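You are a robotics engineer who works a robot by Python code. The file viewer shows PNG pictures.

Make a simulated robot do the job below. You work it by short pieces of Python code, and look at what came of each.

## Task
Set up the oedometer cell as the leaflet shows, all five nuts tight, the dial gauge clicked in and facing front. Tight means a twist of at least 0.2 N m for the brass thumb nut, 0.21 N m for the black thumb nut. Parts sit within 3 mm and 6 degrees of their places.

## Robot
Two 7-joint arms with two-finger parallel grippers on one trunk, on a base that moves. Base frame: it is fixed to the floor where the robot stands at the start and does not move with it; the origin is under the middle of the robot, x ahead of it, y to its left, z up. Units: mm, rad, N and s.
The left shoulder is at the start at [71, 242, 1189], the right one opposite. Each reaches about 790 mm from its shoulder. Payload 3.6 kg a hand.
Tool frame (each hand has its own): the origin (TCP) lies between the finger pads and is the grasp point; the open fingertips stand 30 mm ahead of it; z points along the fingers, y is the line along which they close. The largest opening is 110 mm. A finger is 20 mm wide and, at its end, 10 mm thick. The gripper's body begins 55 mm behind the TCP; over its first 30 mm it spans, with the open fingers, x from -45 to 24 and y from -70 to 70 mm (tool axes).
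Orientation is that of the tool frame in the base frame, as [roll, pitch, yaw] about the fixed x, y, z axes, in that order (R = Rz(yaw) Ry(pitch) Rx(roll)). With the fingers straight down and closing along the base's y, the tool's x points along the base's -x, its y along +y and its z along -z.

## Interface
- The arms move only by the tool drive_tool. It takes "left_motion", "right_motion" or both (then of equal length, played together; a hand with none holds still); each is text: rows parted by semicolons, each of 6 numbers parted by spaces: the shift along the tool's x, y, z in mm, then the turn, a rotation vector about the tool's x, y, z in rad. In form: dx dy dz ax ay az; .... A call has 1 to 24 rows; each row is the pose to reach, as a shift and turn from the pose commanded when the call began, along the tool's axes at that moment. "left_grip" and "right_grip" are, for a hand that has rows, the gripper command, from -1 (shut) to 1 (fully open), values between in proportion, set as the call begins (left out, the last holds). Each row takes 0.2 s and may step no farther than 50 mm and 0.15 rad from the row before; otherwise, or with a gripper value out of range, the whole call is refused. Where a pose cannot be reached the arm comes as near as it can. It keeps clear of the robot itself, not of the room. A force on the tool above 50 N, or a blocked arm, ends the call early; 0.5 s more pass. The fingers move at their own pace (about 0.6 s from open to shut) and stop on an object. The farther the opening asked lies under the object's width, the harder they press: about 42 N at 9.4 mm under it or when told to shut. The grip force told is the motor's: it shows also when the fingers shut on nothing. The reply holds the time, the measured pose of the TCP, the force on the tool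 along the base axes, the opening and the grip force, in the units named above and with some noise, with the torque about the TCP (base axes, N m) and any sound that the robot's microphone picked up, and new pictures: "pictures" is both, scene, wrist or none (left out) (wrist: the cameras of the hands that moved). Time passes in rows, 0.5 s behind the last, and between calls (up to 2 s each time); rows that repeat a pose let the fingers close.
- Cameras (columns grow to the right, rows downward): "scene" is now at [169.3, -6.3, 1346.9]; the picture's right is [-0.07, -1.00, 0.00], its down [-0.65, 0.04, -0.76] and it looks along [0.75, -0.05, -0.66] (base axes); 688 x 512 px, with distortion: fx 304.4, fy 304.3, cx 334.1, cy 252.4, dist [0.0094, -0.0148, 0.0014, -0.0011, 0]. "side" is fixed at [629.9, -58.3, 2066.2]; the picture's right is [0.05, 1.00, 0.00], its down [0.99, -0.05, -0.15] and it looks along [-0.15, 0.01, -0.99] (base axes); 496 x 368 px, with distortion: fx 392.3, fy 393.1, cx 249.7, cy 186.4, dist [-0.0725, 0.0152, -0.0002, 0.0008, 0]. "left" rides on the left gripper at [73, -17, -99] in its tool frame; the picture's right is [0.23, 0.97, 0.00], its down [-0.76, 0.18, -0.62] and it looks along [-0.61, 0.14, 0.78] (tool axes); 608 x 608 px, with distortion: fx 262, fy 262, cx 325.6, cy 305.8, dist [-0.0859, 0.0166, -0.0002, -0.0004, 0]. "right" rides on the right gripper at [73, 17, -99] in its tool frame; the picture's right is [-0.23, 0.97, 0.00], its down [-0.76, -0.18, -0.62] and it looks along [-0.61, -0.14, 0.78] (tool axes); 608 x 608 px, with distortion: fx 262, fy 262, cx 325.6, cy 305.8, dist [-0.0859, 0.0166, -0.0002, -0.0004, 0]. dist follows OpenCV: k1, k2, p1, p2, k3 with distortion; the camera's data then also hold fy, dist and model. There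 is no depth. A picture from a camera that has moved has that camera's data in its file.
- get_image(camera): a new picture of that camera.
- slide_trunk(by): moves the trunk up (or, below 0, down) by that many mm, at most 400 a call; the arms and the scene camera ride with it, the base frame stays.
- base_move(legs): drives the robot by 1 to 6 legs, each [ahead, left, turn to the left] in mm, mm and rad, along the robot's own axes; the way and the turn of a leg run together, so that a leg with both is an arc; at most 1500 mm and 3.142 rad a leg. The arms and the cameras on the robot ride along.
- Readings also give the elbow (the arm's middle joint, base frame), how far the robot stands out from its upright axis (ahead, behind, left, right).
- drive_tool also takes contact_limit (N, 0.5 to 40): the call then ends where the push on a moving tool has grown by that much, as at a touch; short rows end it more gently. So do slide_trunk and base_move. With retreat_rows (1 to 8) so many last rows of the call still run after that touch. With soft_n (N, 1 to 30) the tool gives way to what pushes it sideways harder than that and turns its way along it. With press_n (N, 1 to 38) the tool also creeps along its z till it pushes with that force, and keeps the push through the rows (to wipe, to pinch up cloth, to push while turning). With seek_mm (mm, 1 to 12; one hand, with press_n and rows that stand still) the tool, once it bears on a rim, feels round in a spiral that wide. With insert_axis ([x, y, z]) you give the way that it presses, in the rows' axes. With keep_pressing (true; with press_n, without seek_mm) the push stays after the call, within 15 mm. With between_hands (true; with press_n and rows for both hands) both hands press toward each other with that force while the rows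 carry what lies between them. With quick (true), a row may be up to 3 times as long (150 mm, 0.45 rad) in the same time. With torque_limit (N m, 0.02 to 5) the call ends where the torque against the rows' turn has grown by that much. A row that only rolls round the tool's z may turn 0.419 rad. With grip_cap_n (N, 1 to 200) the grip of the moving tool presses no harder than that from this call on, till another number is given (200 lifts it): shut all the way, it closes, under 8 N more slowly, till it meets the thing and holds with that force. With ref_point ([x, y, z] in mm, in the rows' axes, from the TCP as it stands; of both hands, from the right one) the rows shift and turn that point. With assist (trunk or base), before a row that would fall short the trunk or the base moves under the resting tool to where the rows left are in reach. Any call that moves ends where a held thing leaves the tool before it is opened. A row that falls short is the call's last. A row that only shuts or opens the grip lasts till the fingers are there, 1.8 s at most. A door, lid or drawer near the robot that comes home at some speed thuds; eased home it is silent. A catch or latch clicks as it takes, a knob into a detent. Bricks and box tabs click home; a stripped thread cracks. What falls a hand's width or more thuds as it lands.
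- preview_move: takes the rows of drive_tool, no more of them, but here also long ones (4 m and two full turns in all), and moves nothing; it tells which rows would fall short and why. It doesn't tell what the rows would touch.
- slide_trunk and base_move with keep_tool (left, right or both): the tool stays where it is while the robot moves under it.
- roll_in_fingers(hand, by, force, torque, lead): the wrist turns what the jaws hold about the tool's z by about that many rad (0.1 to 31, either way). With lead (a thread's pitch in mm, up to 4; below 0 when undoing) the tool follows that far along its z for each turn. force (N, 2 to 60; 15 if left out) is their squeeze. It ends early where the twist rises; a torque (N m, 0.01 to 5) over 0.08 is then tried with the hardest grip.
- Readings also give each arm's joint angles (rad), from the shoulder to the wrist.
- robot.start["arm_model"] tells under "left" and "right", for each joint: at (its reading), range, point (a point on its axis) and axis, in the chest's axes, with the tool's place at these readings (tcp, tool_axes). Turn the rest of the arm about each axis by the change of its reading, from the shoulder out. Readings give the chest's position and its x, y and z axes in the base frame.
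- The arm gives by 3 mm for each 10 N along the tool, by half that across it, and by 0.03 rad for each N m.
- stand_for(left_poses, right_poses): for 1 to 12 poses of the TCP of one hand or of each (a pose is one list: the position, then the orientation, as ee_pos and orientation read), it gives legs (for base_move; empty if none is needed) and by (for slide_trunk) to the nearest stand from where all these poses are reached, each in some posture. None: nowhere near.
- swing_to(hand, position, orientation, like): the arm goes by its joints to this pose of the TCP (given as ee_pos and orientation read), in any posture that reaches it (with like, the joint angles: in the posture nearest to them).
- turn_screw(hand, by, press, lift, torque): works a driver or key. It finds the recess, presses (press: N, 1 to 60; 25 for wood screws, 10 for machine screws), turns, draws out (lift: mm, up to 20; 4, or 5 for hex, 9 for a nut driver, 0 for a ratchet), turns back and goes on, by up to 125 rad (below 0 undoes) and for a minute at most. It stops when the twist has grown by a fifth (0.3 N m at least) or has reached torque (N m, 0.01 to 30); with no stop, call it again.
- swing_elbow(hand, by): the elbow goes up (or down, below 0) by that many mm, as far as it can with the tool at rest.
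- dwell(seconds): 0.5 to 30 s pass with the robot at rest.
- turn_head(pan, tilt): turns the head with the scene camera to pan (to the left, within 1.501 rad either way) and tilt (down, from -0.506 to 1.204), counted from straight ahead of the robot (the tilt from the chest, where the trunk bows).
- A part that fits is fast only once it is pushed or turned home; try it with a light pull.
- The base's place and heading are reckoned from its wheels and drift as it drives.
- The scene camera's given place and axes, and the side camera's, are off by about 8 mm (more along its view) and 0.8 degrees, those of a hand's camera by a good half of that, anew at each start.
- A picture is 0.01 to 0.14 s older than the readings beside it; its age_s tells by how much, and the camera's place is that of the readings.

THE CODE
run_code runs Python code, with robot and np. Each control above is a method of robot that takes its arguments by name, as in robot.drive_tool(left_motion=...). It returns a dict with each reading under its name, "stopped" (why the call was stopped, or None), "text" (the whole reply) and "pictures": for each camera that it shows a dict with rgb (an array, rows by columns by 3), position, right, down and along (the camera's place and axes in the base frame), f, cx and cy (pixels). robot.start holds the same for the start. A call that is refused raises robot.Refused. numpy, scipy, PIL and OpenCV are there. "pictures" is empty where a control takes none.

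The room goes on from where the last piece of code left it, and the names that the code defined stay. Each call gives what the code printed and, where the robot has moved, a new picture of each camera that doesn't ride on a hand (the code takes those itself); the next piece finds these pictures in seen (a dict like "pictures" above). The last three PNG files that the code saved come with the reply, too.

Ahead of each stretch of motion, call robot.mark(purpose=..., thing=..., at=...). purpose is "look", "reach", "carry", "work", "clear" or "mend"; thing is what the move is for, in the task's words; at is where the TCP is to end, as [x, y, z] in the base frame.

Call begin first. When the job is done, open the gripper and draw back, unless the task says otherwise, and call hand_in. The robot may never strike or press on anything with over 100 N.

Request:
begin()

```text
The code runs in /workdir/runs/start0.
t: 0.0
left_ee_pos: [431.3, 138.5, 1215.1]
left_orientation: [-3.141, -0.001, 3.14]
left_force: [-0.4, 1.5, 0.2]
left_wrist_torque: [-0.01, 0.0, -0.03]
left_grip_width: 109.7
left_finger_force: 0.0
left_joint angles: [2.379, 0.578, -1.733, 1.737, 2.855, -2.08, 1.854]
left_elbow: [291.0, 388.0, 1352.2]
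right_ee_pos: [336.0, -237.2, 1235.2]
right_orientation: [-3.14, -0.002, 3.141]
right_force: [-0.4, 0.4, -0.2]
right_wrist_torque: [0.02, 0.0, -0.02]
right_grip_width: 110.1
right_finger_force: 0.1
right_joint angles: [2.325, 0.962, -1.428, 2.079, -1.899, 2.498, -2.861]
right_elbow: [232.3, -481.6, 1309.9]
trunk travel left (down, up): [-305.0, 458.0]
robot x, y, heading: [-2.0, 1.4, -0.0]
stands out: [487.0, 270.0, 455.0, 547.0]
chest position: [51.9, 0.8, 1191.7]
chest axes: [[0.9896, 0.0, -0.1438], [0.0, 1.0, 0.0001], [0.1438, -0.0001, 0.9896]]
head pan, tilt: [-0.068, 0.714]
at 0 s; pictures: scene, side
```

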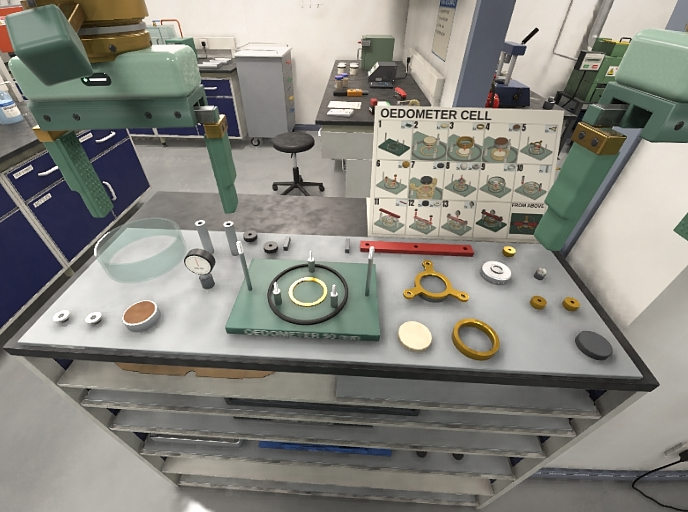

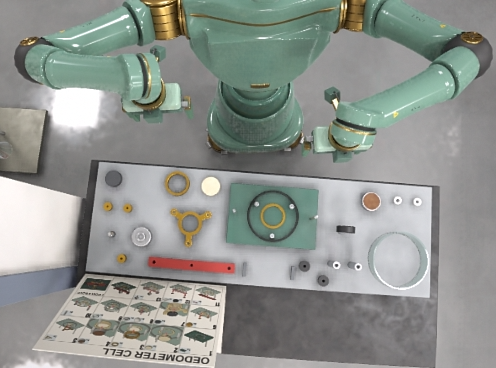

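```python
import numpy as np, cv2
from PIL import Image
print(robot.start.keys())
print(robot.start['text'])
print(robot.start['arm_model'])
for k,v in robot.start['pictures'].items():
    print(k,{a:b for a,b in v.items() if a!='rgb'})
def save(im,name,box=None,s=1):
    a=im['rgb'] if isinstance(im,dict) else im
    I=Image.fromarray(np.asarray(a).astype(np.uint8))
    if box: I=I.crop(box)
    if s!=1: I=I.resize((int(I.width*s),int(I.height*s)),Image.LANCZOS)
    I.save(name)
P=robot.start['pictures']
save(P['scene'],'a.png',(360,100,580,250),6)
r=robot.get_image(camera='right'); l=robot.get_image(camera='left')
print(r.keys())
save(r['pictures']['right'],'b.png',s=1.6)
save(l['pictures']['left'],'c.png',s=1.6)
print({a:b for a,b in r['pictures']['right'].items() if a!='rgb'})
```

```text
dict_keys(['stopped', 'text', 't', 'left_ee_pos', 'left_orientation', 'left_force', 'left_wrist_torque', 'left_grip_width', 'left_finger_force', 'left_joint angles', 'left_elbow', 'right_ee_pos', 'right_orientation', 'right_force', 'right_wrist_torque', 'right_grip_width', 'right_finger_force', 'right_joint angles', 'right_elbow', 'trunk travel left (down, up)', 'robot x, y, heading', 'stands out', 'chest position', 'chest axes', 'head pan, tilt', 'pictures', 'arm_model'])
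t: 0.0
left_ee_pos: [431.3, 138.5, 1215.1]
left_orientation: [-3.141, -0.001, 3.14]
left_force: [-0.4, 1.5, 0.2]
left_wrist_torque: [-0.01, 0.0, -0.03]
left_grip_width: 109.7
left_finger_force: 0.0
left_joint angles: [2.379, 0.578, -1.733, 1.737, 2.855, -2.08, 1.854]
left_elbow: [291.0, 388.0, 1352.2]
right_ee_pos: [336.0, -237.2, 1235.2]
right_orientation: [-3.14, -0.002, 3.141]
right_force: [-0.4, 0.4, -0.2]
right_wrist_torque: [0.02, 0.0, -0.02]
right_grip_width: 110.1
right_finger_force: 0.1
right_joint angles: [2.325, 0.962, -1.428, 2.079, -1.899, 2.498, -2.861]
right_elbow: [232.3, -481.6, 1309.9]
trunk travel left (down, up): [-305.0, 458.0]
robot x, y, heading: [-2.0, 1.4, -0.0]
stands out: [487.0, 270.0, 455.0, 547.0]
chest position: [51.9, 0.8, 1191.7]
chest axes: [[0.9896, 0.0, -0.1438], [0.0, 1.0, 0.0001], [0.1438, -0.0001, 0.9896]]
head pan, tilt: [-0.068, 0.714]
{'left': {'at': [2.37976, 0.57805, -1.73398, 1.73678, 2.85588, -2.08096, 1.85406], 'range': [[-1.15192, 2.96706], [-0.40143, 2.56563], [-2.56563, 2.56563], [0.03491, 2.51327], [-2.86234, 2.86234], [-2.86234, 2.86234], [-3.00197, 3.00197]], 'point': [[19.4, 173.7, 0.2], [19.4, 241.8, 0.2], [73.5, 292.9, 56.9], [214.0, 388.1, 197.4], [268.6, 316.4, 232.3], [344.5, 139.1, 266.4], [352.4, 139.1, 212.0]], 'axis': [[0.0, -1.0, 0.0001], [-0.7239, 0.0, 0.6899], [-0.5779, -0.5464, -0.6062], [0.653, 0.136, -0.745], [-0.3873, 0.9054, -0.1742], [-0.8951, 0.2417, 0.3747], [-0.1445, 0.0006, 0.9895]], 'slides': [False, False, False, False, False, False, False], 'tcp': [371.9, 139.0, 78.4], 'tool_axes': [[-0.9895, -0.0008, -0.1445], [-0.0007, 1.0, -0.0007], [0.1445, -0.0006, -0.9895]]}, 'right': {'at': [2.32565, 0.96255, -1.42785, 2.07851, -1.89962, 2.49826, -2.86042], 'range': [[-1.15192, 2.96706], [-0.40143, 2.56563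], [-2.56563, 2.56563], [0.03491, 2.51327], [-2.86234, 2.86234], [-2.86234, 2.86234], [-3.00197, 3.00197]], 'point': [[19.4, -173.6, 0.2], [19.4, -241.6, 0.2], [58.3, -318.5, 36.9], [163.6, -481.2, 141.7], [202.3, -411.7, 196.7], [247.2, -236.8, 272.4], [255.1, -236.8, 218.0]], 'axis': [[0.0, -1.0, 0.0001], [0.6855, 0.0, -0.7281], [0.4161, -0.8206, 0.3918], [-0.7636, -0.0814, 0.6405], [0.2291, 0.8933, 0.3867], [-0.1666, 0.8318, -0.5294], [0.1433, 0.0001, -0.9897]], 'slides': [False, False, False, False, False, False, False], 'tcp': [274.4, -236.8, 84.4], 'tool_axes': [[-0.9897, -0.0005, -0.1433], [-0.0005, 1.0, 0.0], [0.1433, 0.0001, -0.9897]]}}
scene {'position': array([ 169.3,   -6.3, 1346.9]), 'right': array([-0.0675, -0.9977,  0.    ]), 'down': array([-0.6539,  0.0443, -0.7553]), 'along': array([ 0.7535, -0.051 , -0.6554]), 'f': 304.4, 'cx': 334.1, 'cy': 252.4, 'fy': 304.3, 'dist': array([ 0.0094, -0.0148,  0.0014, -0.0011,  0.    ]), 'model': 'radial', 'age_s': 0.035}
right {'position': array([ 263.2, -220.1, 1333.6]), 'right': array([ 0.2266,  0.974 , -0.0016]), 'down': array([ 0.762 , -0.1762,  0.623 ]), 'along': array([ 0.6065, -0.1424, -0.7822]), 'f': 262.0, 'cx': 325.6, 'cy': 305.8, 'fy': 262.0, 'dist': array([-0.0859,  0.0166, -0.0002, -0.0004,  0.    ]), 'model': 'radial', 'age_s': 0.035}
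left {'position': array([ 358.5,  122.7, 1314.5]), 'right': array([-0.228 ,  0.9737, -0.    ]), 'down': array([0.7621, 0.1785, 0.6224]), 'along': array([ 0.6059,  0.142 , -0.7827]), 'f': 262.0, 'cx': 325.6, 'cy': 305.8, 'fy': 262.0, 'dist': array([-0.0859,  0.0166, -0.0002, -0.0004,  0.    ]), 'model': 'radial', 'age_s': 0.044}
side {'position': array([ 629.9,  -58.3, 2066.2]), 'right': array([0.0539, 0.9985, 0.    ]), 'down': array([ 0.9877, -0.0533, -0.1473]), 'along': array([-0.147 ,  0.0079, -0.9891]), 'f': 392.3, 'cx': 249.7, 'cy': 186.4, 'fy': 393.1, 'dist': array([-0.0725,  0.0152, -0.0002,  0.0008,  0.    ]), 'model': 'radial', 'age_s': 0.08}
dict_keys(['stopped', 'text', 'taken', 'pictures'])
{'position': array([ 263.2, -220.1, 1333.6]), 'right': array([ 0.2266,  0.974 , -0.0016]), 'down': array([ 0.762 , -0.1762,  0.623 ]), 'along': array([ 0.6065, -0.1424, -0.7822]), 'f': 262.0, 'cx': 325.6, 'cy': 305.8, 'fy': 262.0, 'dist': array([-0.0859,  0.0166, -0.0002, -0.0004,  0.    ]), 'model': 'radial', 'age_s': 0.035}
at 0 s; pictures: a.png, b.png, c.png
```

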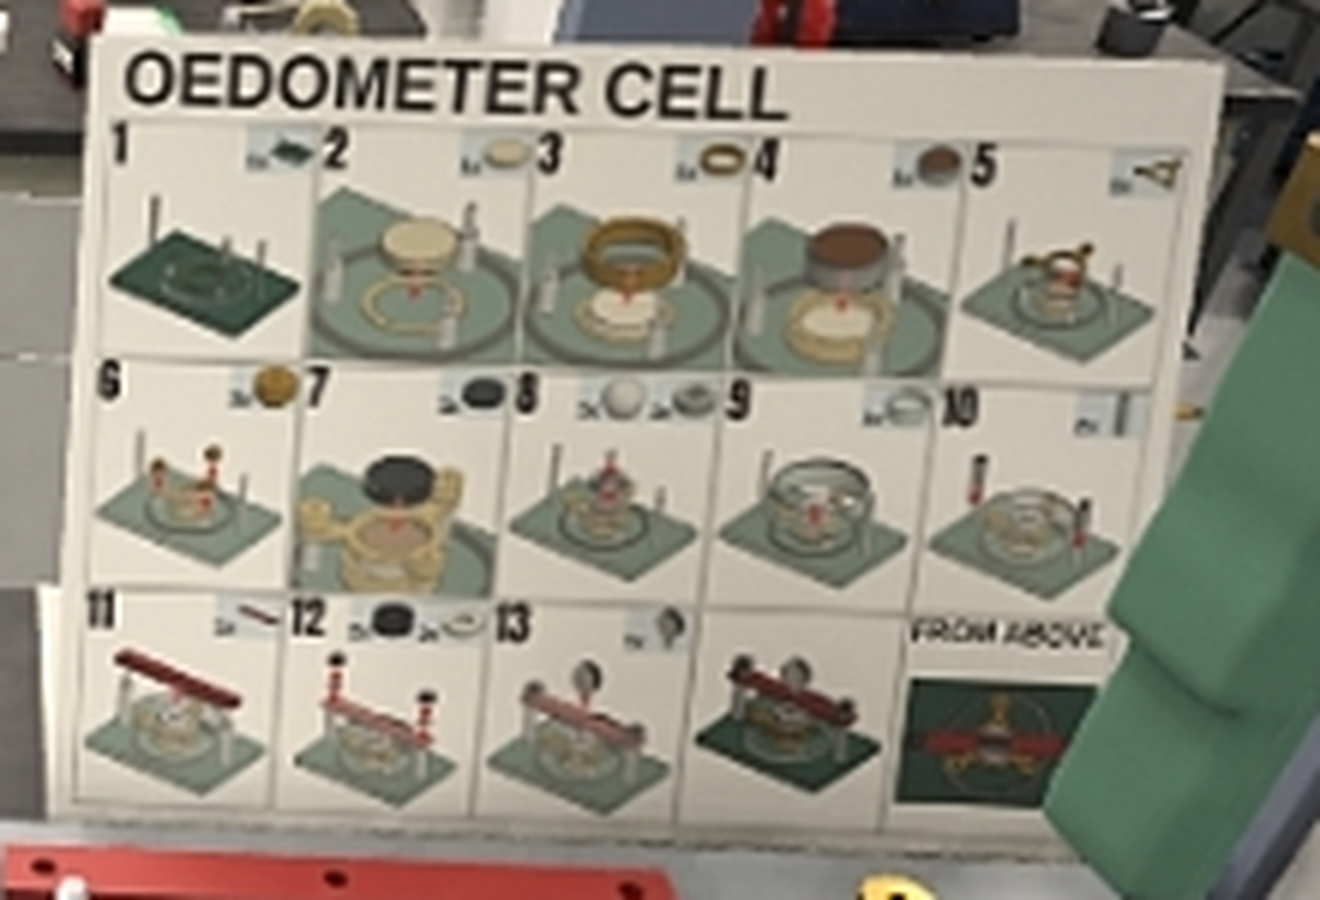

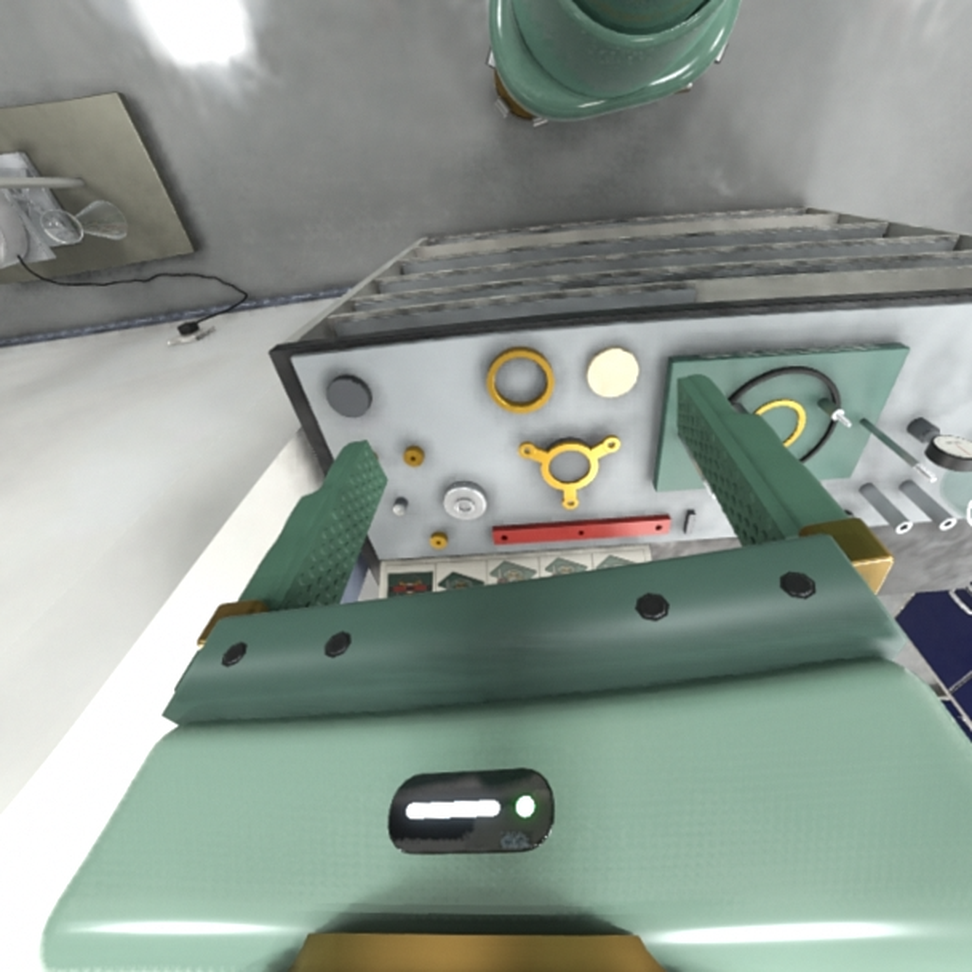

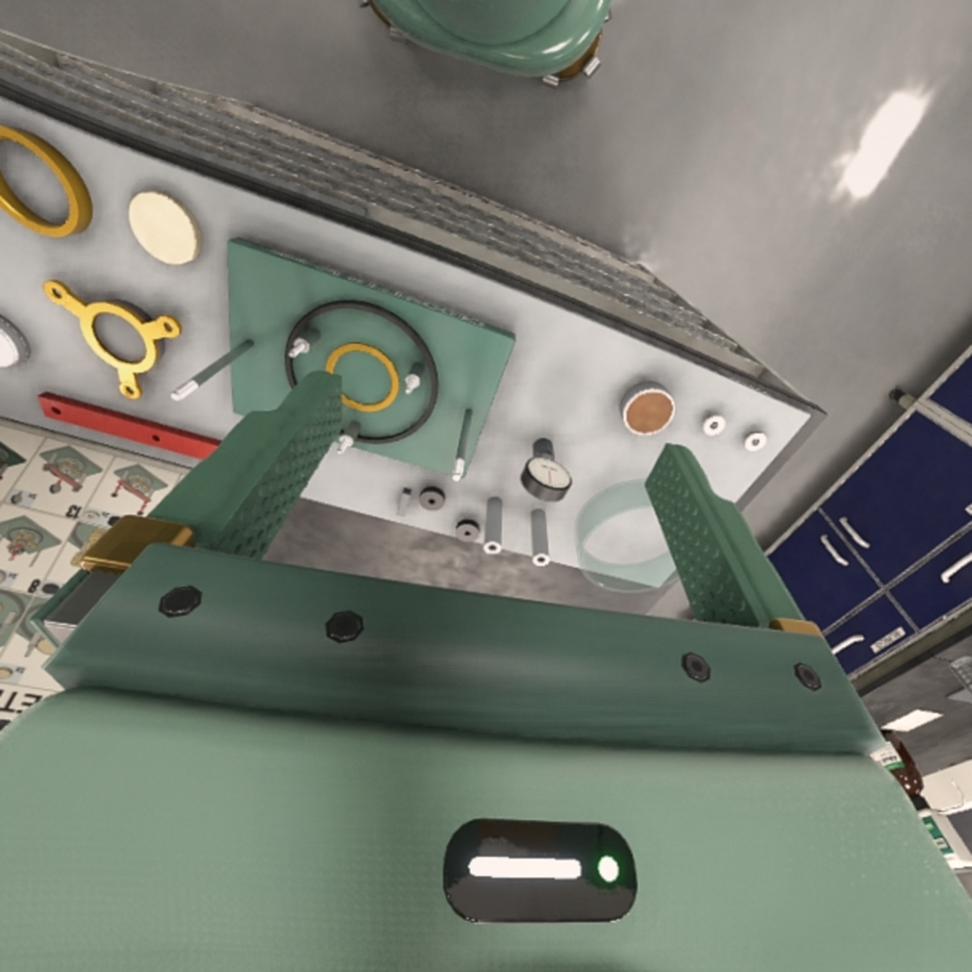

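```python
def grab(cam,n=6):
    ims=[robot.get_image(camera=cam)['pictures'][cam] for _ in range(n)]
    d=dict(ims[-1]); d['rgb']=np.mean([i['rgb'].astype(float) for i in ims],0).round().astype(np.uint8)
    for k in ['position','right','down','along']:
        d[k]=np.mean([i[k] for i in ims],0)
    return d
S0=grab('scene',8); D0=grab('side',8); L0=grab('left',6); R0=grab('right',6)
save(S0,'a.png',(20,190,340,370),4.5)
save(S0,'b.png',(330,200,660,400),4.5)
save(D0,'c.png',(20,140,460,368),3.4)
```

```text
at 0 s; pictures: a.png, b.png, c.png
```

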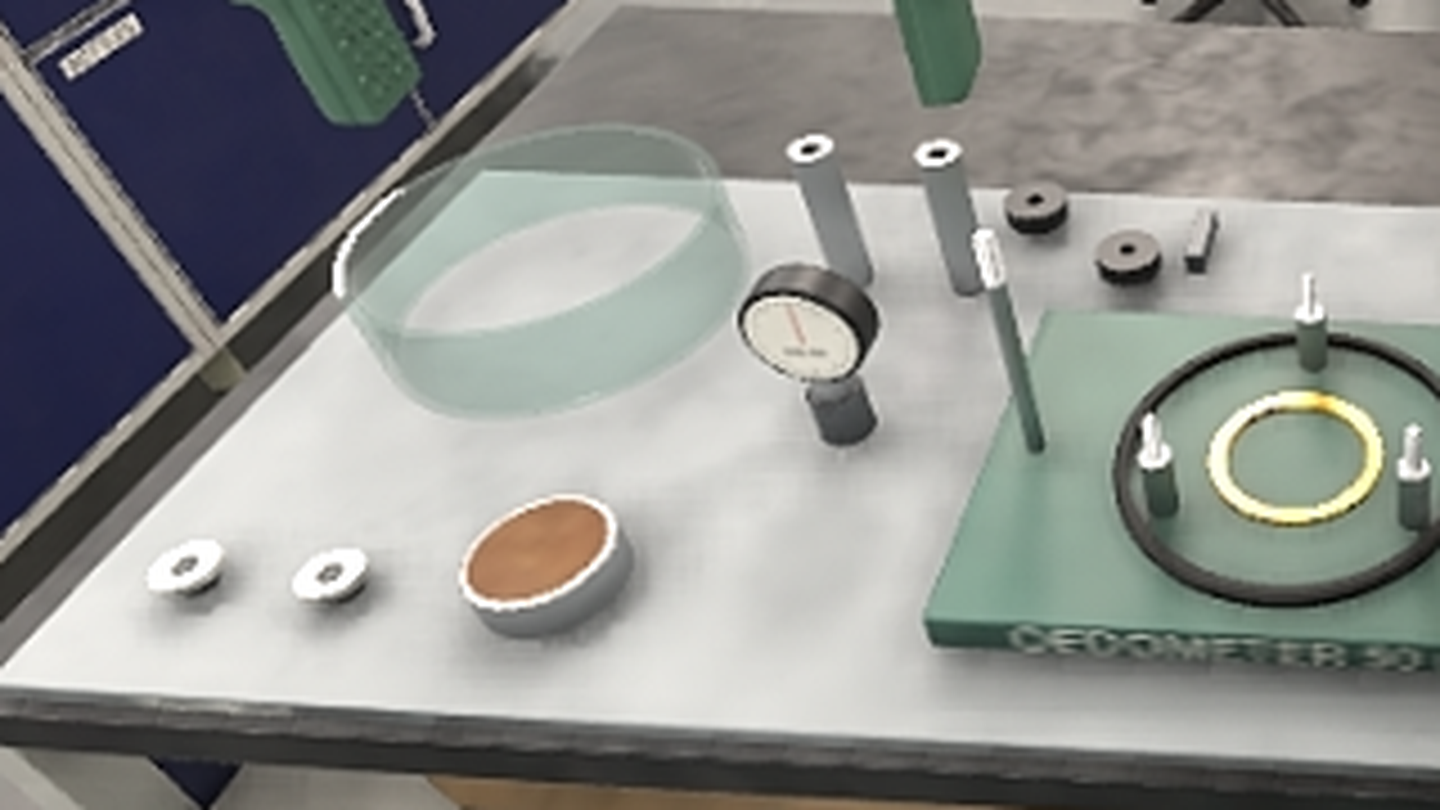

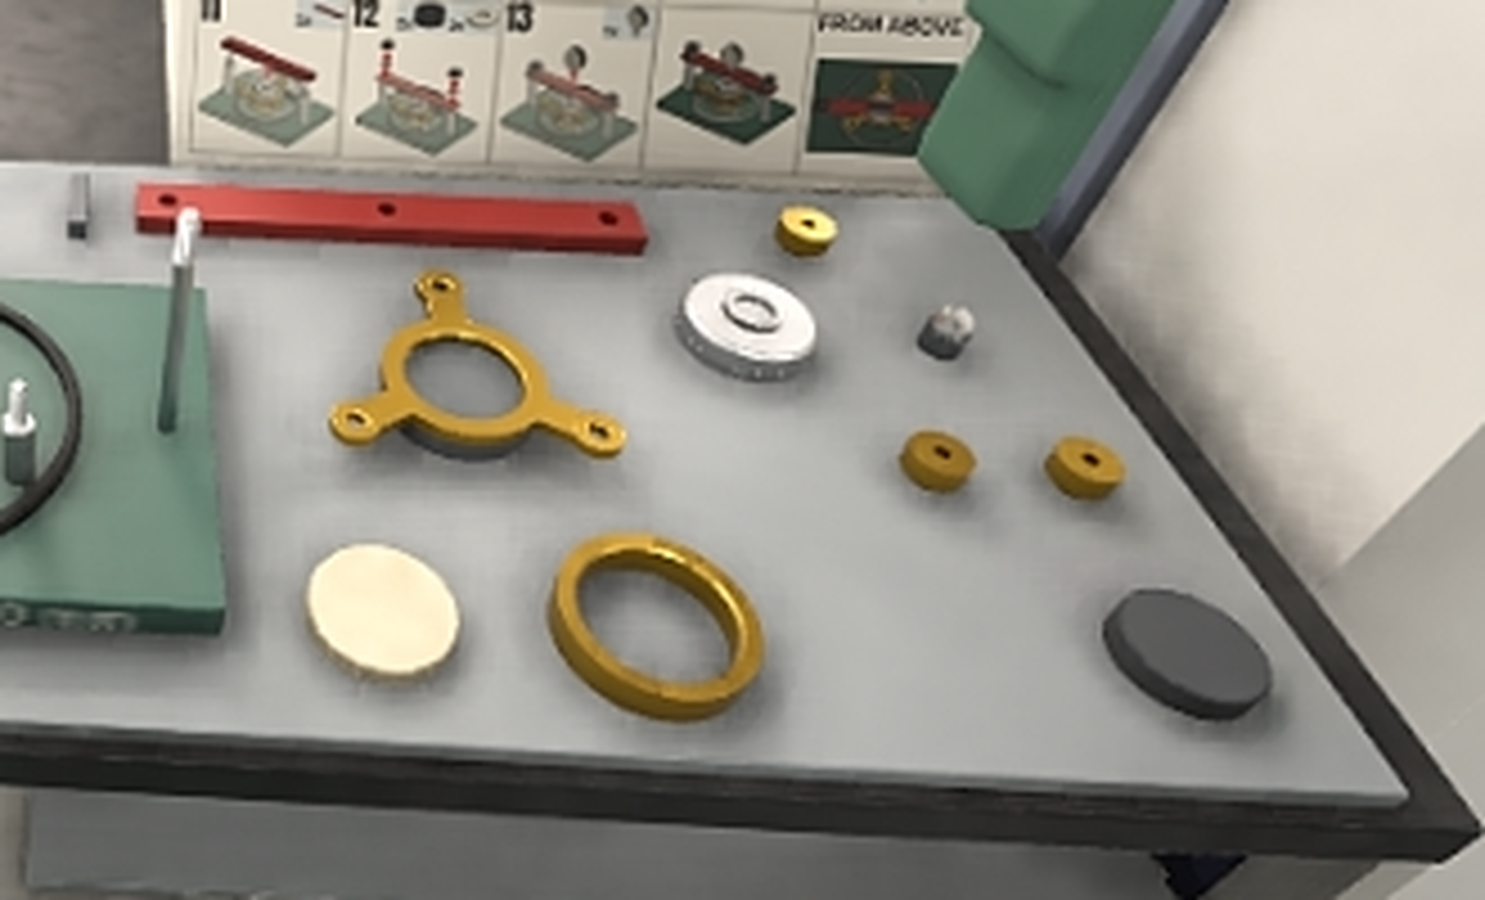

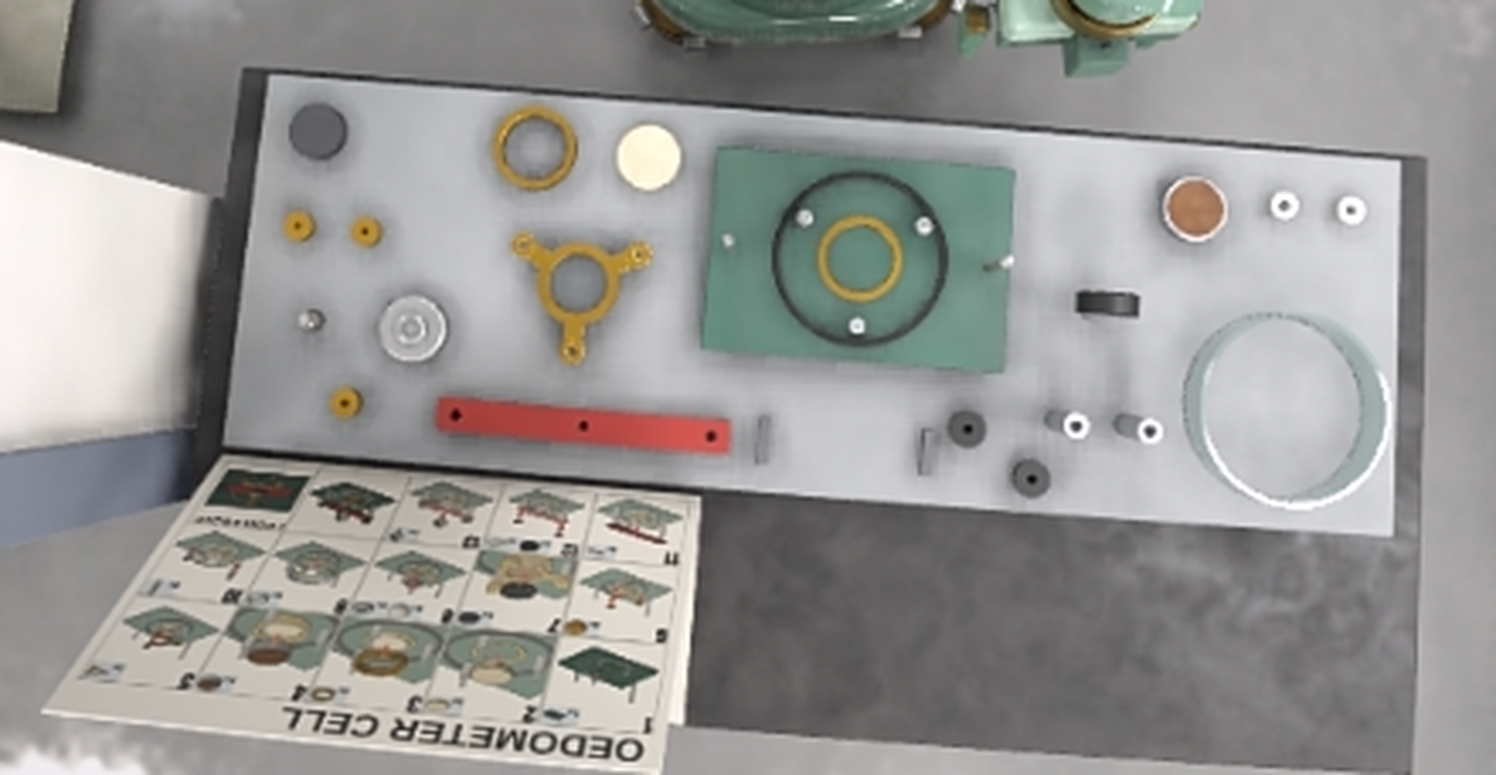

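```python
from scipy.spatial.transform import Rotation as Rot
from scipy.optimize import least_squares
def camR(c): 
    M=np.array([c['right'],c['down'],c['along']],float)
    u,s,vt=np.linalg.svd(M); return u@vt
def proj(c,X):
    X=np.atleast_2d(np.array(X,float))
    q=(X-c['position'])@camR(c).T
    x=q[:,0]/q[:,2]; y=q[:,1]/q[:,2]
    k1,k2,p1,p2,k3=c['dist']; r2=x*x+y*y
    f=1+k1*r2+k2*r2**2+k3*r2**3
    xd=x*f+2*p1*x*y+p2*(r2+2*x*x); yd=y*f+p1*(r2+2*y*y)+2*p2*x*y
    return np.c_[c['f']*xd+c['cx'],c['fy']*yd+c['cy']]
def ray(c,uv):
    uv=np.atleast_2d(np.array(uv,float))
    K=np.array([[c['f'],0,c['cx']],[0,c['fy'],c['cy']],[0,0,1]])
    p=cv2.undistortPointsIter(uv.reshape(-1,1,2),K,np.array(c['dist'],float),None,None,(3,100,1e-10)).reshape(-1,2)
    d=np.c_[p,np.ones(len(p))]@camR(c)
    return d/np.linalg.norm(d,axis=1,keepdims=True)
def onz(c,uv,z):
    d=ray(c,uv); t=(z-c['position'][2])/d[:,2]
    return c['position']+d*t[:,None]
def tri(obs):
    A=np.zeros((3,3)); b=np.zeros(3)
    for c,uv in obs:
        d=ray(c,uv)[0]; M=np.eye(3)-np.outer(d,d); A+=M; b+=M@c['position']
    X=np.linalg.solve(A,b)
    return X,[np.round(proj(c,X)[0]-uv,1).tolist() for c,uv in obs]
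def zoom(c,box,s,name,grid=10,pts=None,curves=None):
    x0,y0,x1,y1=box
    a=c['rgb']
    M=np.array([[s,0,(-x0+0.5)*s-0.5],[0,s,(-y0+0.5)*s-0.5]],float)
    I=cv2.warpAffine(a,M,(int((x1-x0)*s),int((y1-y0)*s)),flags=cv2.INTER_CUBIC)
    I=np.ascontiguousarray(I)
    T=lambda p:(np.array(p,float)-[x0,y0]+0.5)*s-0.5
    if grid:
        for x in range((x0//grid+1)*grid,x1,grid):
            u=int(round(T([x,0])[0])); cv2.line(I,(u,0),(u,8),(255,0,0),1); cv2.putText(I,str(x),(u-12,20),0,0.38,(255,0,0),1)
            for y in range((y0//grid+1)*grid,y1,grid):
                v=int(round(T([0,y])[1])); cv2.circle(I,(u,v),1,(0,80,255),-1)
        for y in range((y0//grid+1)*grid,y1,grid):
            v=int(round(T([0,y])[1])); cv2.line(I,(0,v),(8,v),(255,0,0),1); cv2.putText(I,str(y),(10,v+4),0,0.38,(255,0,0),1)
    if pts is not None:
        for p in pts:
            u,v=T(p); cv2.drawMarker(I,(int(round(u)),int(round(v))),(255,0,255),cv2.MARKER_CROSS,9,1)
    if curves is not None:
        for cu in curves:
            q=np.round(T(cu)*16).astype(np.int32)
            cv2.polylines(I,[q],False,(255,0,255),1,cv2.LINE_AA,4)
    if name: Image.fromarray(I).save(name)
    return I
s_a=lambda x,y:(20+x/4.5-0.5,190+y/4.5-0.5)
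s_b=lambda x,y:(330+x/4.5-0.5,200+y/4.5-0.5)
d_c=lambda x,y:(20+x/3.4-0.5,140+y/3.4-0.5)
h=lambda x,y:(x/1.6-0.5,y/1.6-0.5)
OB={
'cream':[(S0,s_b(383,610)),(D0,d_c(649,157)),(L0,h(163,228)),(R0,h(613,372))],
'dark':[(S0,s_b(1190,648)),(D0,d_c(318,130)),(R0,h(348,396))],
'clay':[(S0,s_a(539,552)),(D0,d_c(1195,209)),(L0,h(649,411))],
'w1':[(S0,s_a(330,573)),(D0,d_c(1284,205)),(L0,h(714,425))],
'w2':[(S0,s_a(185,566)),(D0,d_c(1351,210)),(L0,h(756,441))],
't1':[(S0,s_a(938,153)),(D0,d_c(1076,426)),(L0,h(492,547)),(R0,h(904,527))],
't2':[(S0,s_a(810,149)),(D0,d_c(1150,431)),(L0,h(541,560)),(R0,h(948,524))],
'k1':[(S0,s_a(1127,249)),(D0,d_c(967,428)),(L0,h(431,498))],
'k2':[(S0,s_a(1035,200)),(D0,d_c(1031,479)),(L0,h(467,531))],
'b1':[(S0,s_b(942,453)),(D0,d_c(366,231)),(R0,h(413,457))],
'b2':[(S0,s_b(1090,459)),(D0,d_c(297,226))],
'b3':[(S0,s_b(809,223)),(D0,d_c(344,403)),(R0,h(438,542))],
'beamL':[(S0,s_b(168,200)),(D0,d_c(711,436)),(R0,h(659,527))],
'beamM':[(S0,s_b(387,209)),(D0,d_c(583,426)),(R0,h(581,533)),(L0,h(156,438))],
'beamR':[(S0,s_b(609,218)),(D0,d_c(455,415)),(R0,h(503,538)),(L0,h(56,411))],
'spF':[(S0,s_b(439,285)),(D0,d_c(573,351)),(R0,h(570,503)),(L0,h(129,391))],
'spL':[(S0,s_b(355,419)),(D0,d_c(641,254)),(R0,h(613,444)),(L0,h(169,327))],
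'spR':[(S0,s_b(599,431)),(D0,d_c(523,245)),(R0,h(527,451)),(L0,h(55,292))],
'cap':[(S0,s_b(753,309)),(D0,d_c(410,328)),(R0,h(464,505))],
'ball':[(S0,s_b(953,323)),(D0,d_c(310,320)),(R0,h(399,507))],
'rodL':[(S0,s_a(985,235)),(D0,d_c(1009,261)),(L0,h(457,476))],
'rodR':[(S0,s_b(188,214)),(D0,d_c(727,240)),(L0,h(176,395))],
'stF':[(S0,s_a(1308,277)),(D0,d_c(857,327)),(L0,h(340,451))],
'stL':[(S0,s_a(1150,417)),(D0,d_c(925,226)),(L0,h(408,390))],
'stR':[(S0,s_a(1413,428)),(D0,d_c(804,217)),(L0,h(292,353))],
'cFL':[(S0,s_a(926,621)),(D0,d_c(1016,168)),(L0,h(515,336)),(R0,h(909,347))],
'cFR':[(S0,s_b(224,609)),(D0,d_c(718,147)),(L0,h(229,240)),(R0,h(668,359))],
'ring':[(S0,s_a(1296,456)),(D0,d_c(860,258)),(L0,h(362,377))],
}
for k,o in OB.items():
    X,r=tri(o); print(k,X.round(1),r)
```

```text
cream [ 452.8 -164.7  917.1] [[3.6, -2.6], [0.2, 0.7], [3.1, -2.5], [1.3, -0.9]]
dark [ 414.7 -453.6  912.7] [[4.6, 0.2], [1.7, 1.4], [-0.3, -1.0]]
clay [523.7 303.1 925. ] [[2.3, -1.4], [-0.6, 0.4], [3.4, -1.2]]
w1 [524.7 384.2 918. ] [[2.6, -1.4], [-0.6, 0.6], [3.7, -1.4]]
w2 [532.5 444.  916.4] [[2.5, -1.1], [-0.7, 0.7], [3.7, -1.1]]
t1 [699.7 171.8 981.4] [[2.8, -1.5], [-0.7, 1.0], [2.1, -1.7], [3.1, -0.9]]
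t2 [707.9 231.2 981.3] [[2.9, -1.7], [-0.7, 1.3], [1.9, -1.8], [3.5, -1.4]]
k1 [695.9  94.1 923. ] [[2.4, -1.4], [0.0, -0.4], [2.8, -0.6]]
k2 [741.7 145.2 921.2] [[2.3, -1.5], [-0.0, -0.3], [2.7, -0.9]]
b1 [ 505.7 -410.7  917.1] [[3.6, -0.1], [1.4, 1.1], [0.3, -0.7]]
b2 [ 498.4 -471.4  915.1] [[4.2, 0.7], [1.8, 1.2]]
b3 [ 652.1 -432.4  914.5] [[3.3, -0.2], [1.5, 1.0], [0.6, -0.5]]
beamL [ 694.5 -121.3  912. ] [[2.4, -0.4], [0.6, 0.7], [1.6, -1.3]]
beamM [ 679.4 -230.   917.8] [[3.4, -2.2], [0.3, 0.4], [1.5, 0.2], [3.2, -2.8]]
beamR [ 665.2 -338.   918.3] [[4.1, -2.4], [0.6, 0.5], [1.4, 0.6], [3.9, -3.3]]
spF [ 616.3 -235.6  924.9] [[3.8, -2.5], [0.2, 0.6], [1.8, 0.3], [3.6, -3.3]]
spL [ 537.3 -174.3  925.7] [[3.1, -2.2], [0.2, 0.6], [1.4, -0.2], [2.7, -2.8]]
spR [ 524.2 -273.5  926.5] [[4.2, -2.5], [0.8, 0.5], [0.9, -0.1], [4.0, -2.5]]
cap [ 591.1 -372.9  918.5] [[3.5, -0.1], [1.5, 1.0], [0.7, -0.6]]
ball [ 579.8 -461.7  913.9] [[3.3, 0.3], [1.5, 0.9], [0.3, -0.1]]
rodL [ 565.7  120.1 1038.4] [[1.5, -2.0], [-0.0, 0.1], [2.3, -2.2]]
rodR [ 537.7  -94.6 1039.4] [[2.6, -2.5], [0.7, 0.0], [3.4, -2.5]]
stF [608.1   4.8 976.6] [[2.3, -2.3], [0.5, -0.1], [2.6, -2.1]]
stL [529.5  64.9 977.7] [[2.1, -2.0], [0.3, 0.1], [2.3, -2.1]]
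stR [516.7 -33.  978.3] [[2.5, -2.0], [0.6, 0.0], [2.5, -1.9]]
cFL [482.6 148.8 923.2] [[2.6, -1.4], [-1.1, 1.5], [2.3, -0.7], [4.0, -2.9]]
cFR [ 449.9 -105.6  923. ] [[4.2, -0.9], [-0.3, 1.3], [2.4, -3.1], [3.5, -0.2]]
ring [549.1  12.6 931.5] [[2.3, -2.3], [0.2, -0.1], [2.8, -1.9]]
at 0 s; pictures: none, as the robot has not moved
```

```python
def poseR(o): return Rot.from_euler('xyz',o).as_matrix()
ST=robot.start
def fingercurves(c,p,R,w):
    cs=[]
    for s in (1,-1):
        y0=s*w/2; y1=s*(w/2+10)
        for pts in ([[10,y0,30],[-10,y0,30],[-10,y1,30],[10,y1,30],[10,y0,30]],[[10,y0,30],[10,y0,-30]],[[-10,y0,30],[-10,y0,-30]],[[10,y1,30],[10,y1,0]]):
            pts=np.array(pts,float)
            q=np.vstack([np.linspace(pts[i],pts[i+1],8) for i in range(len(pts)-1)])
            cs.append(proj(c,p+q@R.T))
    return cs
ims=[]
for c,hd,boxes in ((L0,'left',[(120,215,240,335),(385,260,505,380)]),(R0,'right',[(145,260,265,380),(405,215,525,335)])):
    p=np.array(ST[hd+'_ee_pos']); R=poseR(ST[hd+'_orientation'])
    cs=fingercurves(c,p,R,110)
    ims.append(np.hstack([zoom(c,b,6,None,curves=cs) for b in boxes]))
Image.fromarray(ims[0]).save('a.png');Image.fromarray(ims[1]).save('b.png')
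zoom(S0,(0,0,260,230),4,'c.png',grid=20,curves=fingercurves(S0,np.array(ST['left_ee_pos']),poseR(ST['left_orientation']),110));
```

```text
at 0 s; pictures: a.png, b.png, c.png
```

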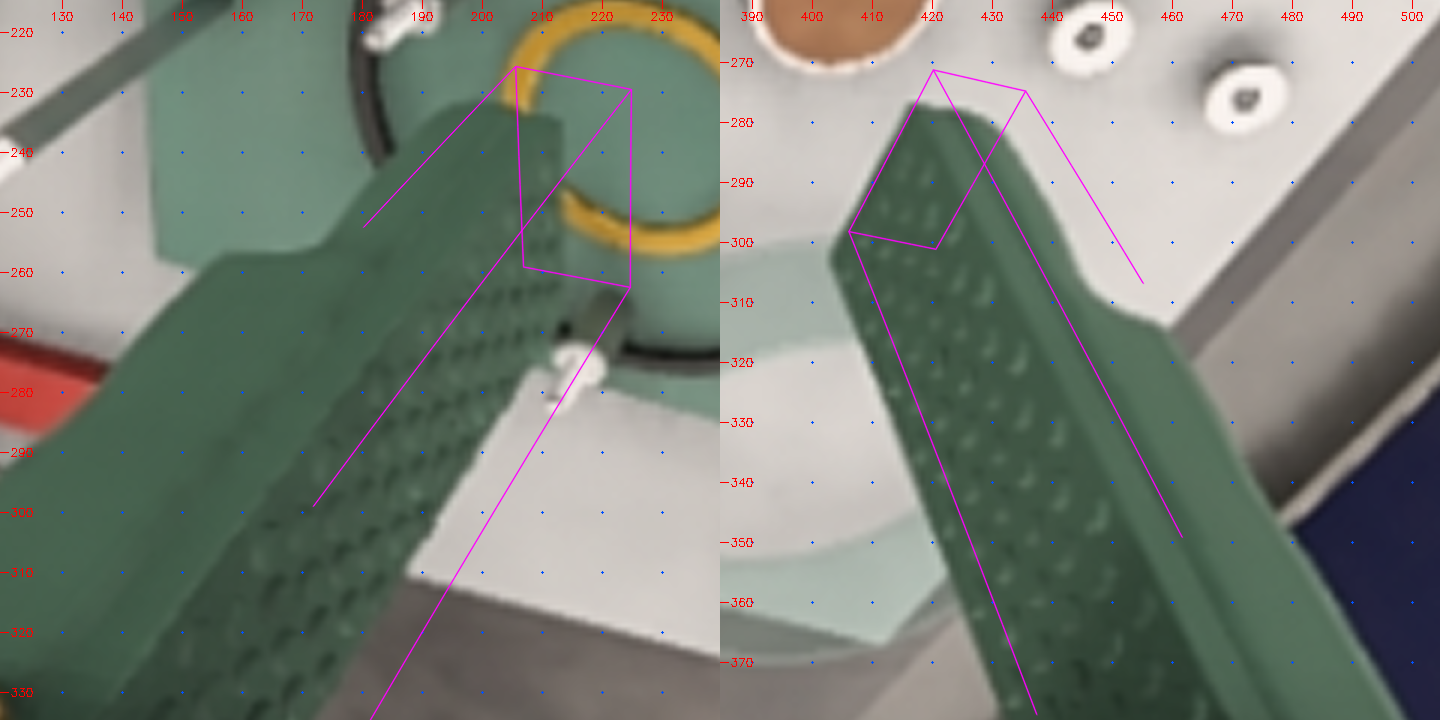

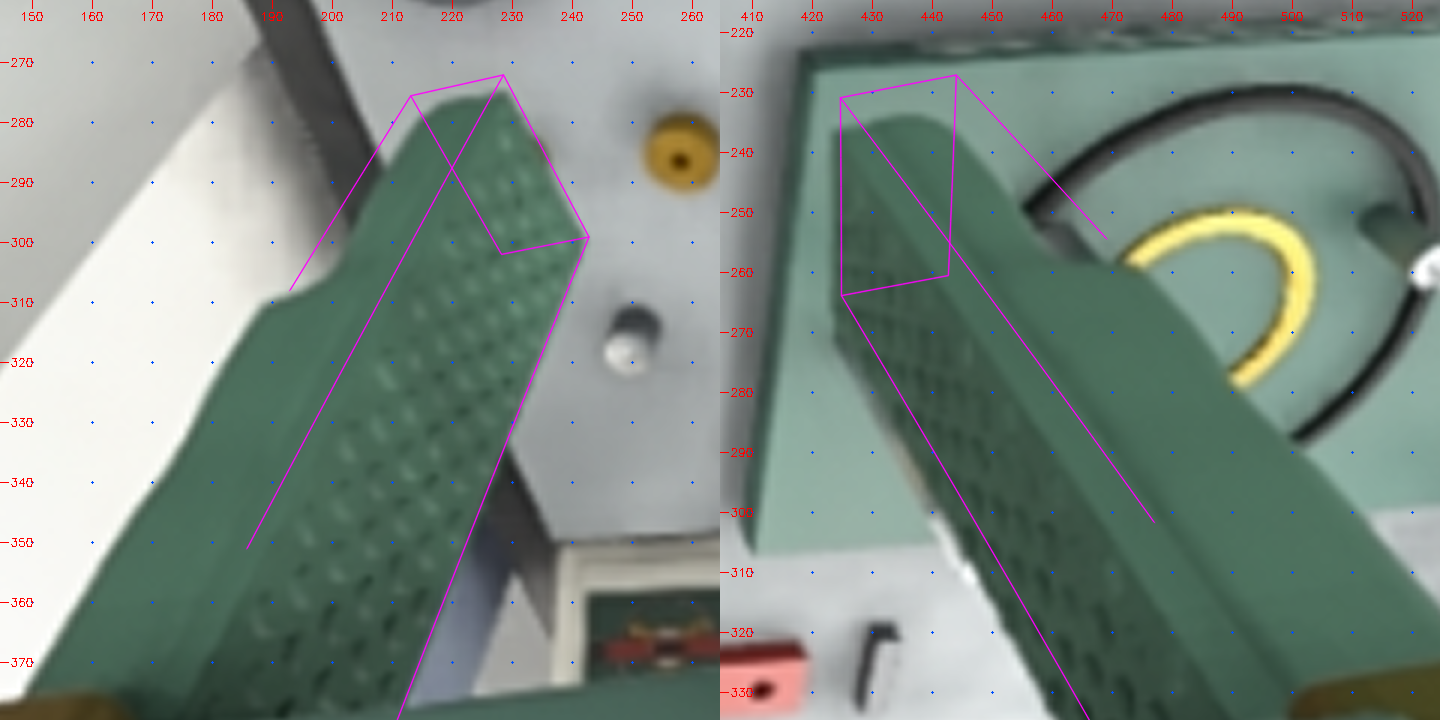

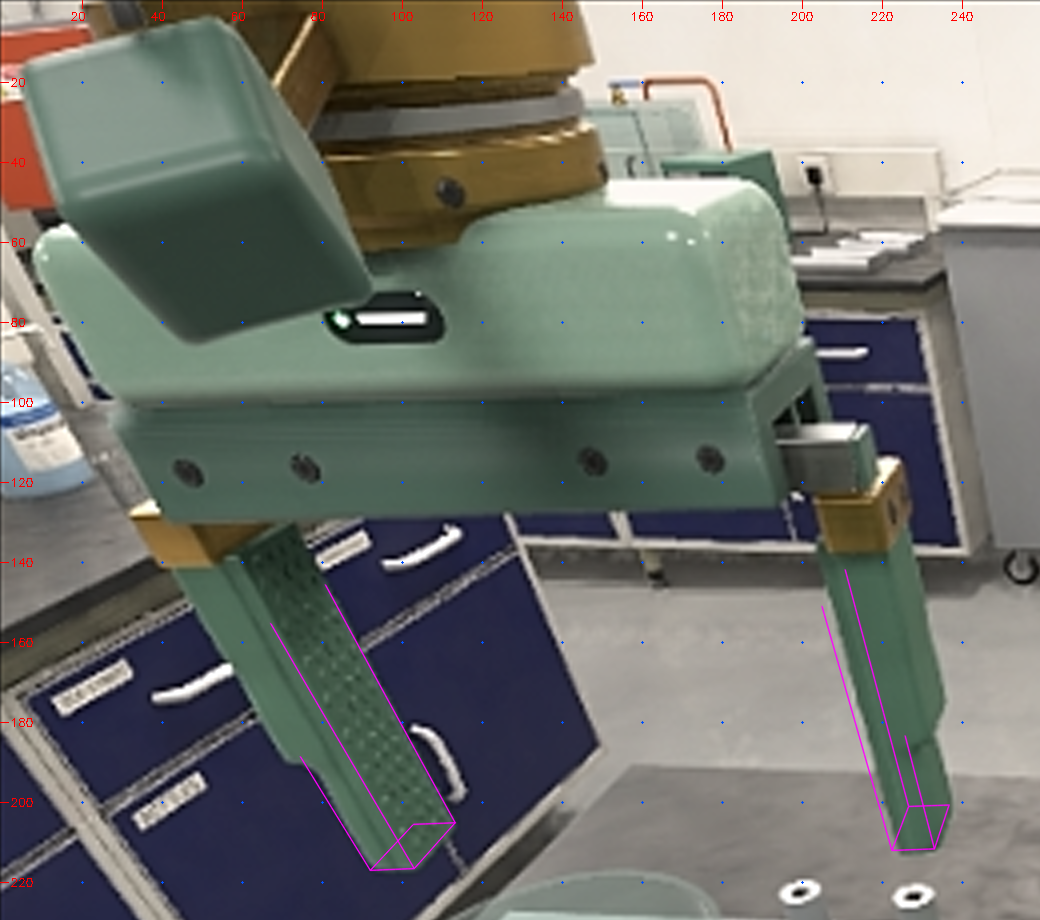

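```python
for c,n in ((S0,'scene'),(D0,'side'),(L0,'left'),(R0,'right')): c['cam']=n
for c,hd in ((L0,'left'),(R0,'right')):
    c['tp']=np.array(ST[hd+'_ee_pos']); c['tR']=poseR(ST[hd+'_orientation']); c['w']=110
CAMS=['scene','side','left','right']
DEL={n:np.zeros(6) for n in CAMS}
def cor(c,D=None,e=None):
    d=(D or DEL)[c['cam']]
    if e is None: e=c.get('e')
    if e is not None: d=d+e
    M=camR(c); o=dict(c)
    o['position']=c['position']+d[:3]@M
    M2=Rot.from_rotvec(d[3:]).as_matrix().T@M
    o['right'],o['down'],o['along']=M2
    return o
NOM={'left':np.array([73,-17,-99.]),'right':np.array([73,17,-99.])}
# nominal camera pose in tool frame
for c,hd in ((L0,'left'),(R0,'right')):
    print(hd,(c['position']-c['tp'])@c['tR'],(camR(c)@c['tR']).round(4))
FING=[(L0,[1,-1],(213.3,234.5)),(L0,[1,1],(416.3,276.5)),(L0,[-1,1],(402.7,303)),
      (R0,[1,-1],(228.8,274.5)),(R0,[-1,-1],(242.8,300.5)),(R0,[1,1],(423.3,236)),(R0,[-1,1],(423.3,270.5))]
SIG={'scene':np.array([4,4,7,.008,.008,.008]),'side':np.array([4,4,7,.008,.008,.008]),'left':np.array([2.5,2.5,4,.005,.005,.005]),'right':np.array([2.5,2.5,4,.005,.005,.005])}
keys=list(OB)
def res(x):
    D={n:x[6*i:6*i+6] for i,n in enumerate(CAMS)}
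    g=x[24:27]; X=x[27:].reshape(-1,3)
    r=[D[n]/SIG[n] for n in CAMS]+[g/[0.5,0.5,0.7]]
    cc={id(c):cor(c,D) for c in (S0,D0,L0,R0)}
    for k,Xk in zip(keys,X):
        for c,uv in OB[k]: r.append((proj(cc[id(c)],Xk)[0]-uv)/0.5)
    for c,s,uv in FING:
        q=np.array([s[0]*(10+g[0]),s[1]*(c['w']/2+g[1]),30+g[2]])
        r.append((proj(cc[id(c)],c['tp']+c['tR']@q)[0]-uv)/0.7)
    return np.concatenate(r)
x0=np.r_[np.zeros(27),np.concatenate([tri(OB[k])[0] for k in keys])]
sol=least_squares(res,x0,loss='soft_l1',x_scale='jac')
x=sol.x
for i,n in enumerate(CAMS): DEL[n]=x[6*i:6*i+6]; print(n,DEL[n].round(4))
print(x[24:27], np.sqrt(np.mean(sol.fun**2)))
cov=np.linalg.inv(sol.jac.T@sol.jac); sd=np.sqrt(np.diag(cov))
PT={}
for i,k in enumerate(keys):
    PT[k]=x[27+3*i:30+3*i]; print(k,PT[k].round(1),sd[27+3*i:30+3*i].round(1),[np.round(proj(cor(c),PT[k])[0]-uv,1).tolist() for c,uv in OB[k]])
```

```text
left [ 72.87410735 -15.9747889  -99.3177255 ] [[ 2.296e-01  9.733e-01 -4.000e-04]
 [-7.612e-01  1.793e-01 -6.232e-01]
 [-6.065e-01  1.434e-01  7.820e-01]]
right [ 73.00677584  16.90034537 -98.28122409] [[-2.260e-01  9.741e-01 -4.000e-04]
 [-7.609e-01 -1.768e-01 -6.243e-01]
 [-6.082e-01 -1.408e-01  7.812e-01]]
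scene [ 4.1160e-01  2.8048e+00 -7.2750e-01  3.7000e-03  5.1000e-03 -2.4000e-03]
side [ 1.7390e-01  7.4200e-01  3.5438e+00 -5.8000e-03  1.3000e-03 -2.8000e-03]
left [ 1.7975e+00 -3.1761e+00  4.4656e+00  1.8000e-03  1.1900e-02  5.8000e-03]
right [-4.0800e-02 -1.4030e+00 -2.4956e+00  4.0000e-04  2.9000e-03 -8.5000e-03]
[-0.10546874  0.19170776 -0.27932313] 0.6299665834948002
cream [ 456.2 -165.   904.5] [1.7 1.3 3. ] [[-0.3, -0.5], [-0.1, -0.2], [0.1, -0.2], [-0.4, -0.0]]
dark [ 418.2 -457.6  906.4] [2.1 2.6 4.4] [[0.0, -0.1], [0.0, 0.1], [-0.0, -0.1]]
clay [527.9 308.8 914. ] [2.1 2.2 3.8] [[0.0, 0.0], [0.0, -0.1], [-0.0, 0.1]]
w1 [528.5 390.7 907.8] [2.3 2.8 4. ] [[0.1, -0.2], [0.1, 0.1], [0.1, -0.3]]
w2 [536.  450.5 907.3] [2.3 3.2 4.1] [[-0.1, -0.1], [0.1, 0.1], [-0.1, -0.2]]
t1 [703.  176.3 974.5] [2.6 1.7 3. ] [[-0.0, -0.1], [-0.1, -0.1], [0.2, -0.1], [-0.1, 0.2]]
t2 [711.2 236.2 974.5] [2.8 1.9 3.3] [[0.0, -0.4], [-0.1, 0.1], [0.1, -0.5], [0.0, 0.0]]
k1 [703.3  97.  911.1] [2.9 1.7 3.8] [[0.4, 0.4], [-0.0, -0.3], [0.2, 1.1]]
k2 [749.3 148.8 909.6] [3.1 1.9 3.8] [[0.3, 0.3], [-0.0, -0.2], [0.2, 0.5]]
b1 [ 509.9 -413.8  911.5] [2.4 2.2 4.1] [[-0.1, -0.0], [-0.0, -0.1], [-0.1, 0.0]]
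b2 [ 503.1 -474.7  910.9] [2.5 2.7 4.3] [[0.1, 0.0], [0.1, 0.1]]
b3 [ 657.2 -434.6  910.4] [3.1 2.3 4.1] [[-0.0, -0.0], [0.2, 0.0], [-0.1, 0.0]]
beamL [ 699.5 -120.9  906.7] [2.8 1.5 3.5] [[-0.1, -0.0], [0.1, -0.1], [-0.1, 0.0]]
beamM [ 686.1 -230.4  906.7] [2.7 1.6 3.5] [[-0.1, -0.2], [-0.1, 0.1], [0.0, -0.2], [-0.0, -0.0]]
beamR [ 672.6 -340.5  906.3] [3.  2.  3.9] [[0.1, -0.2], [-0.1, 0.3], [0.4, -0.2], [-0.0, -0.2]]
spF [ 622.5 -236.7  913.4] [2.5 1.6 3.4] [[0.2, -0.4], [-0.4, 0.2], [0.3, 0.0], [0.2, -0.5]]
spL [ 542.2 -174.3  913.7] [2.  1.3 3.1] [[-0.7, -0.2], [-0.1, 0.1], [-0.2, 0.0], [-0.1, -0.2]]
spR [ 529.1 -275.5  914.1] [2.1 1.5 3.4] [[0.1, -0.3], [0.1, -0.1], [-0.1, -0.4], [0.0, 0.1]]
cap [ 596.1 -375.1  913.2] [2.7 2.  3.9] [[0.1, 0.1], [0.2, 0.1], [-0.0, 0.1]]
ball [ 584.2 -464.5  909.9] [2.9 2.6 4.3] [[-0.2, 0.3], [-0.1, -0.2], [-0.2, 0.5]]
rodL [ 571.4  123.  1028. ] [2.  1.1 2.6] [[-0.3, 0.0], [0.1, 0.2], [-0.3, -0.1]]
rodR [ 542.7  -95.3 1028.6] [1.8 1.3 2.5] [[0.1, 0.1], [-0.0, -0.3], [0.1, 0.2]]
stF [614.6   6.  964.6] [2.2 1.3 2.9] [[0.2, -0.0], [0.2, -0.0], [0.0, -0.0]]
stL [535.   67.2 965.2] [1.8 1.1 3. ] [[-0.1, 0.2], [0.3, -0.0], [-0.2, 0.1]]
stR [521.7 -32.5 965.6] [1.9 1.2 3. ] [[0.1, 0.5], [0.2, -0.3], [-0.1, 0.4]]
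cFL [484.6 152.6 914. ] [1.8 1.5 3.1] [[-0.3, 0.3], [-0.7, 0.2], [-0.4, 0.7], [0.2, -0.4]]
cFR [ 453.8 -104.6  910.8] [1.7 1.5 3.4] [[0.3, 0.9], [-0.3, 0.6], [0.0, -0.2], [1.4, 1.4]]
ring [554.9  13.8 917.7] [2.  1.3 3.2] [[0.1, 0.0], [-0.1, -0.2], [0.1, 0.1]]
at 0 s; pictures: none, as the robot has not moved
```

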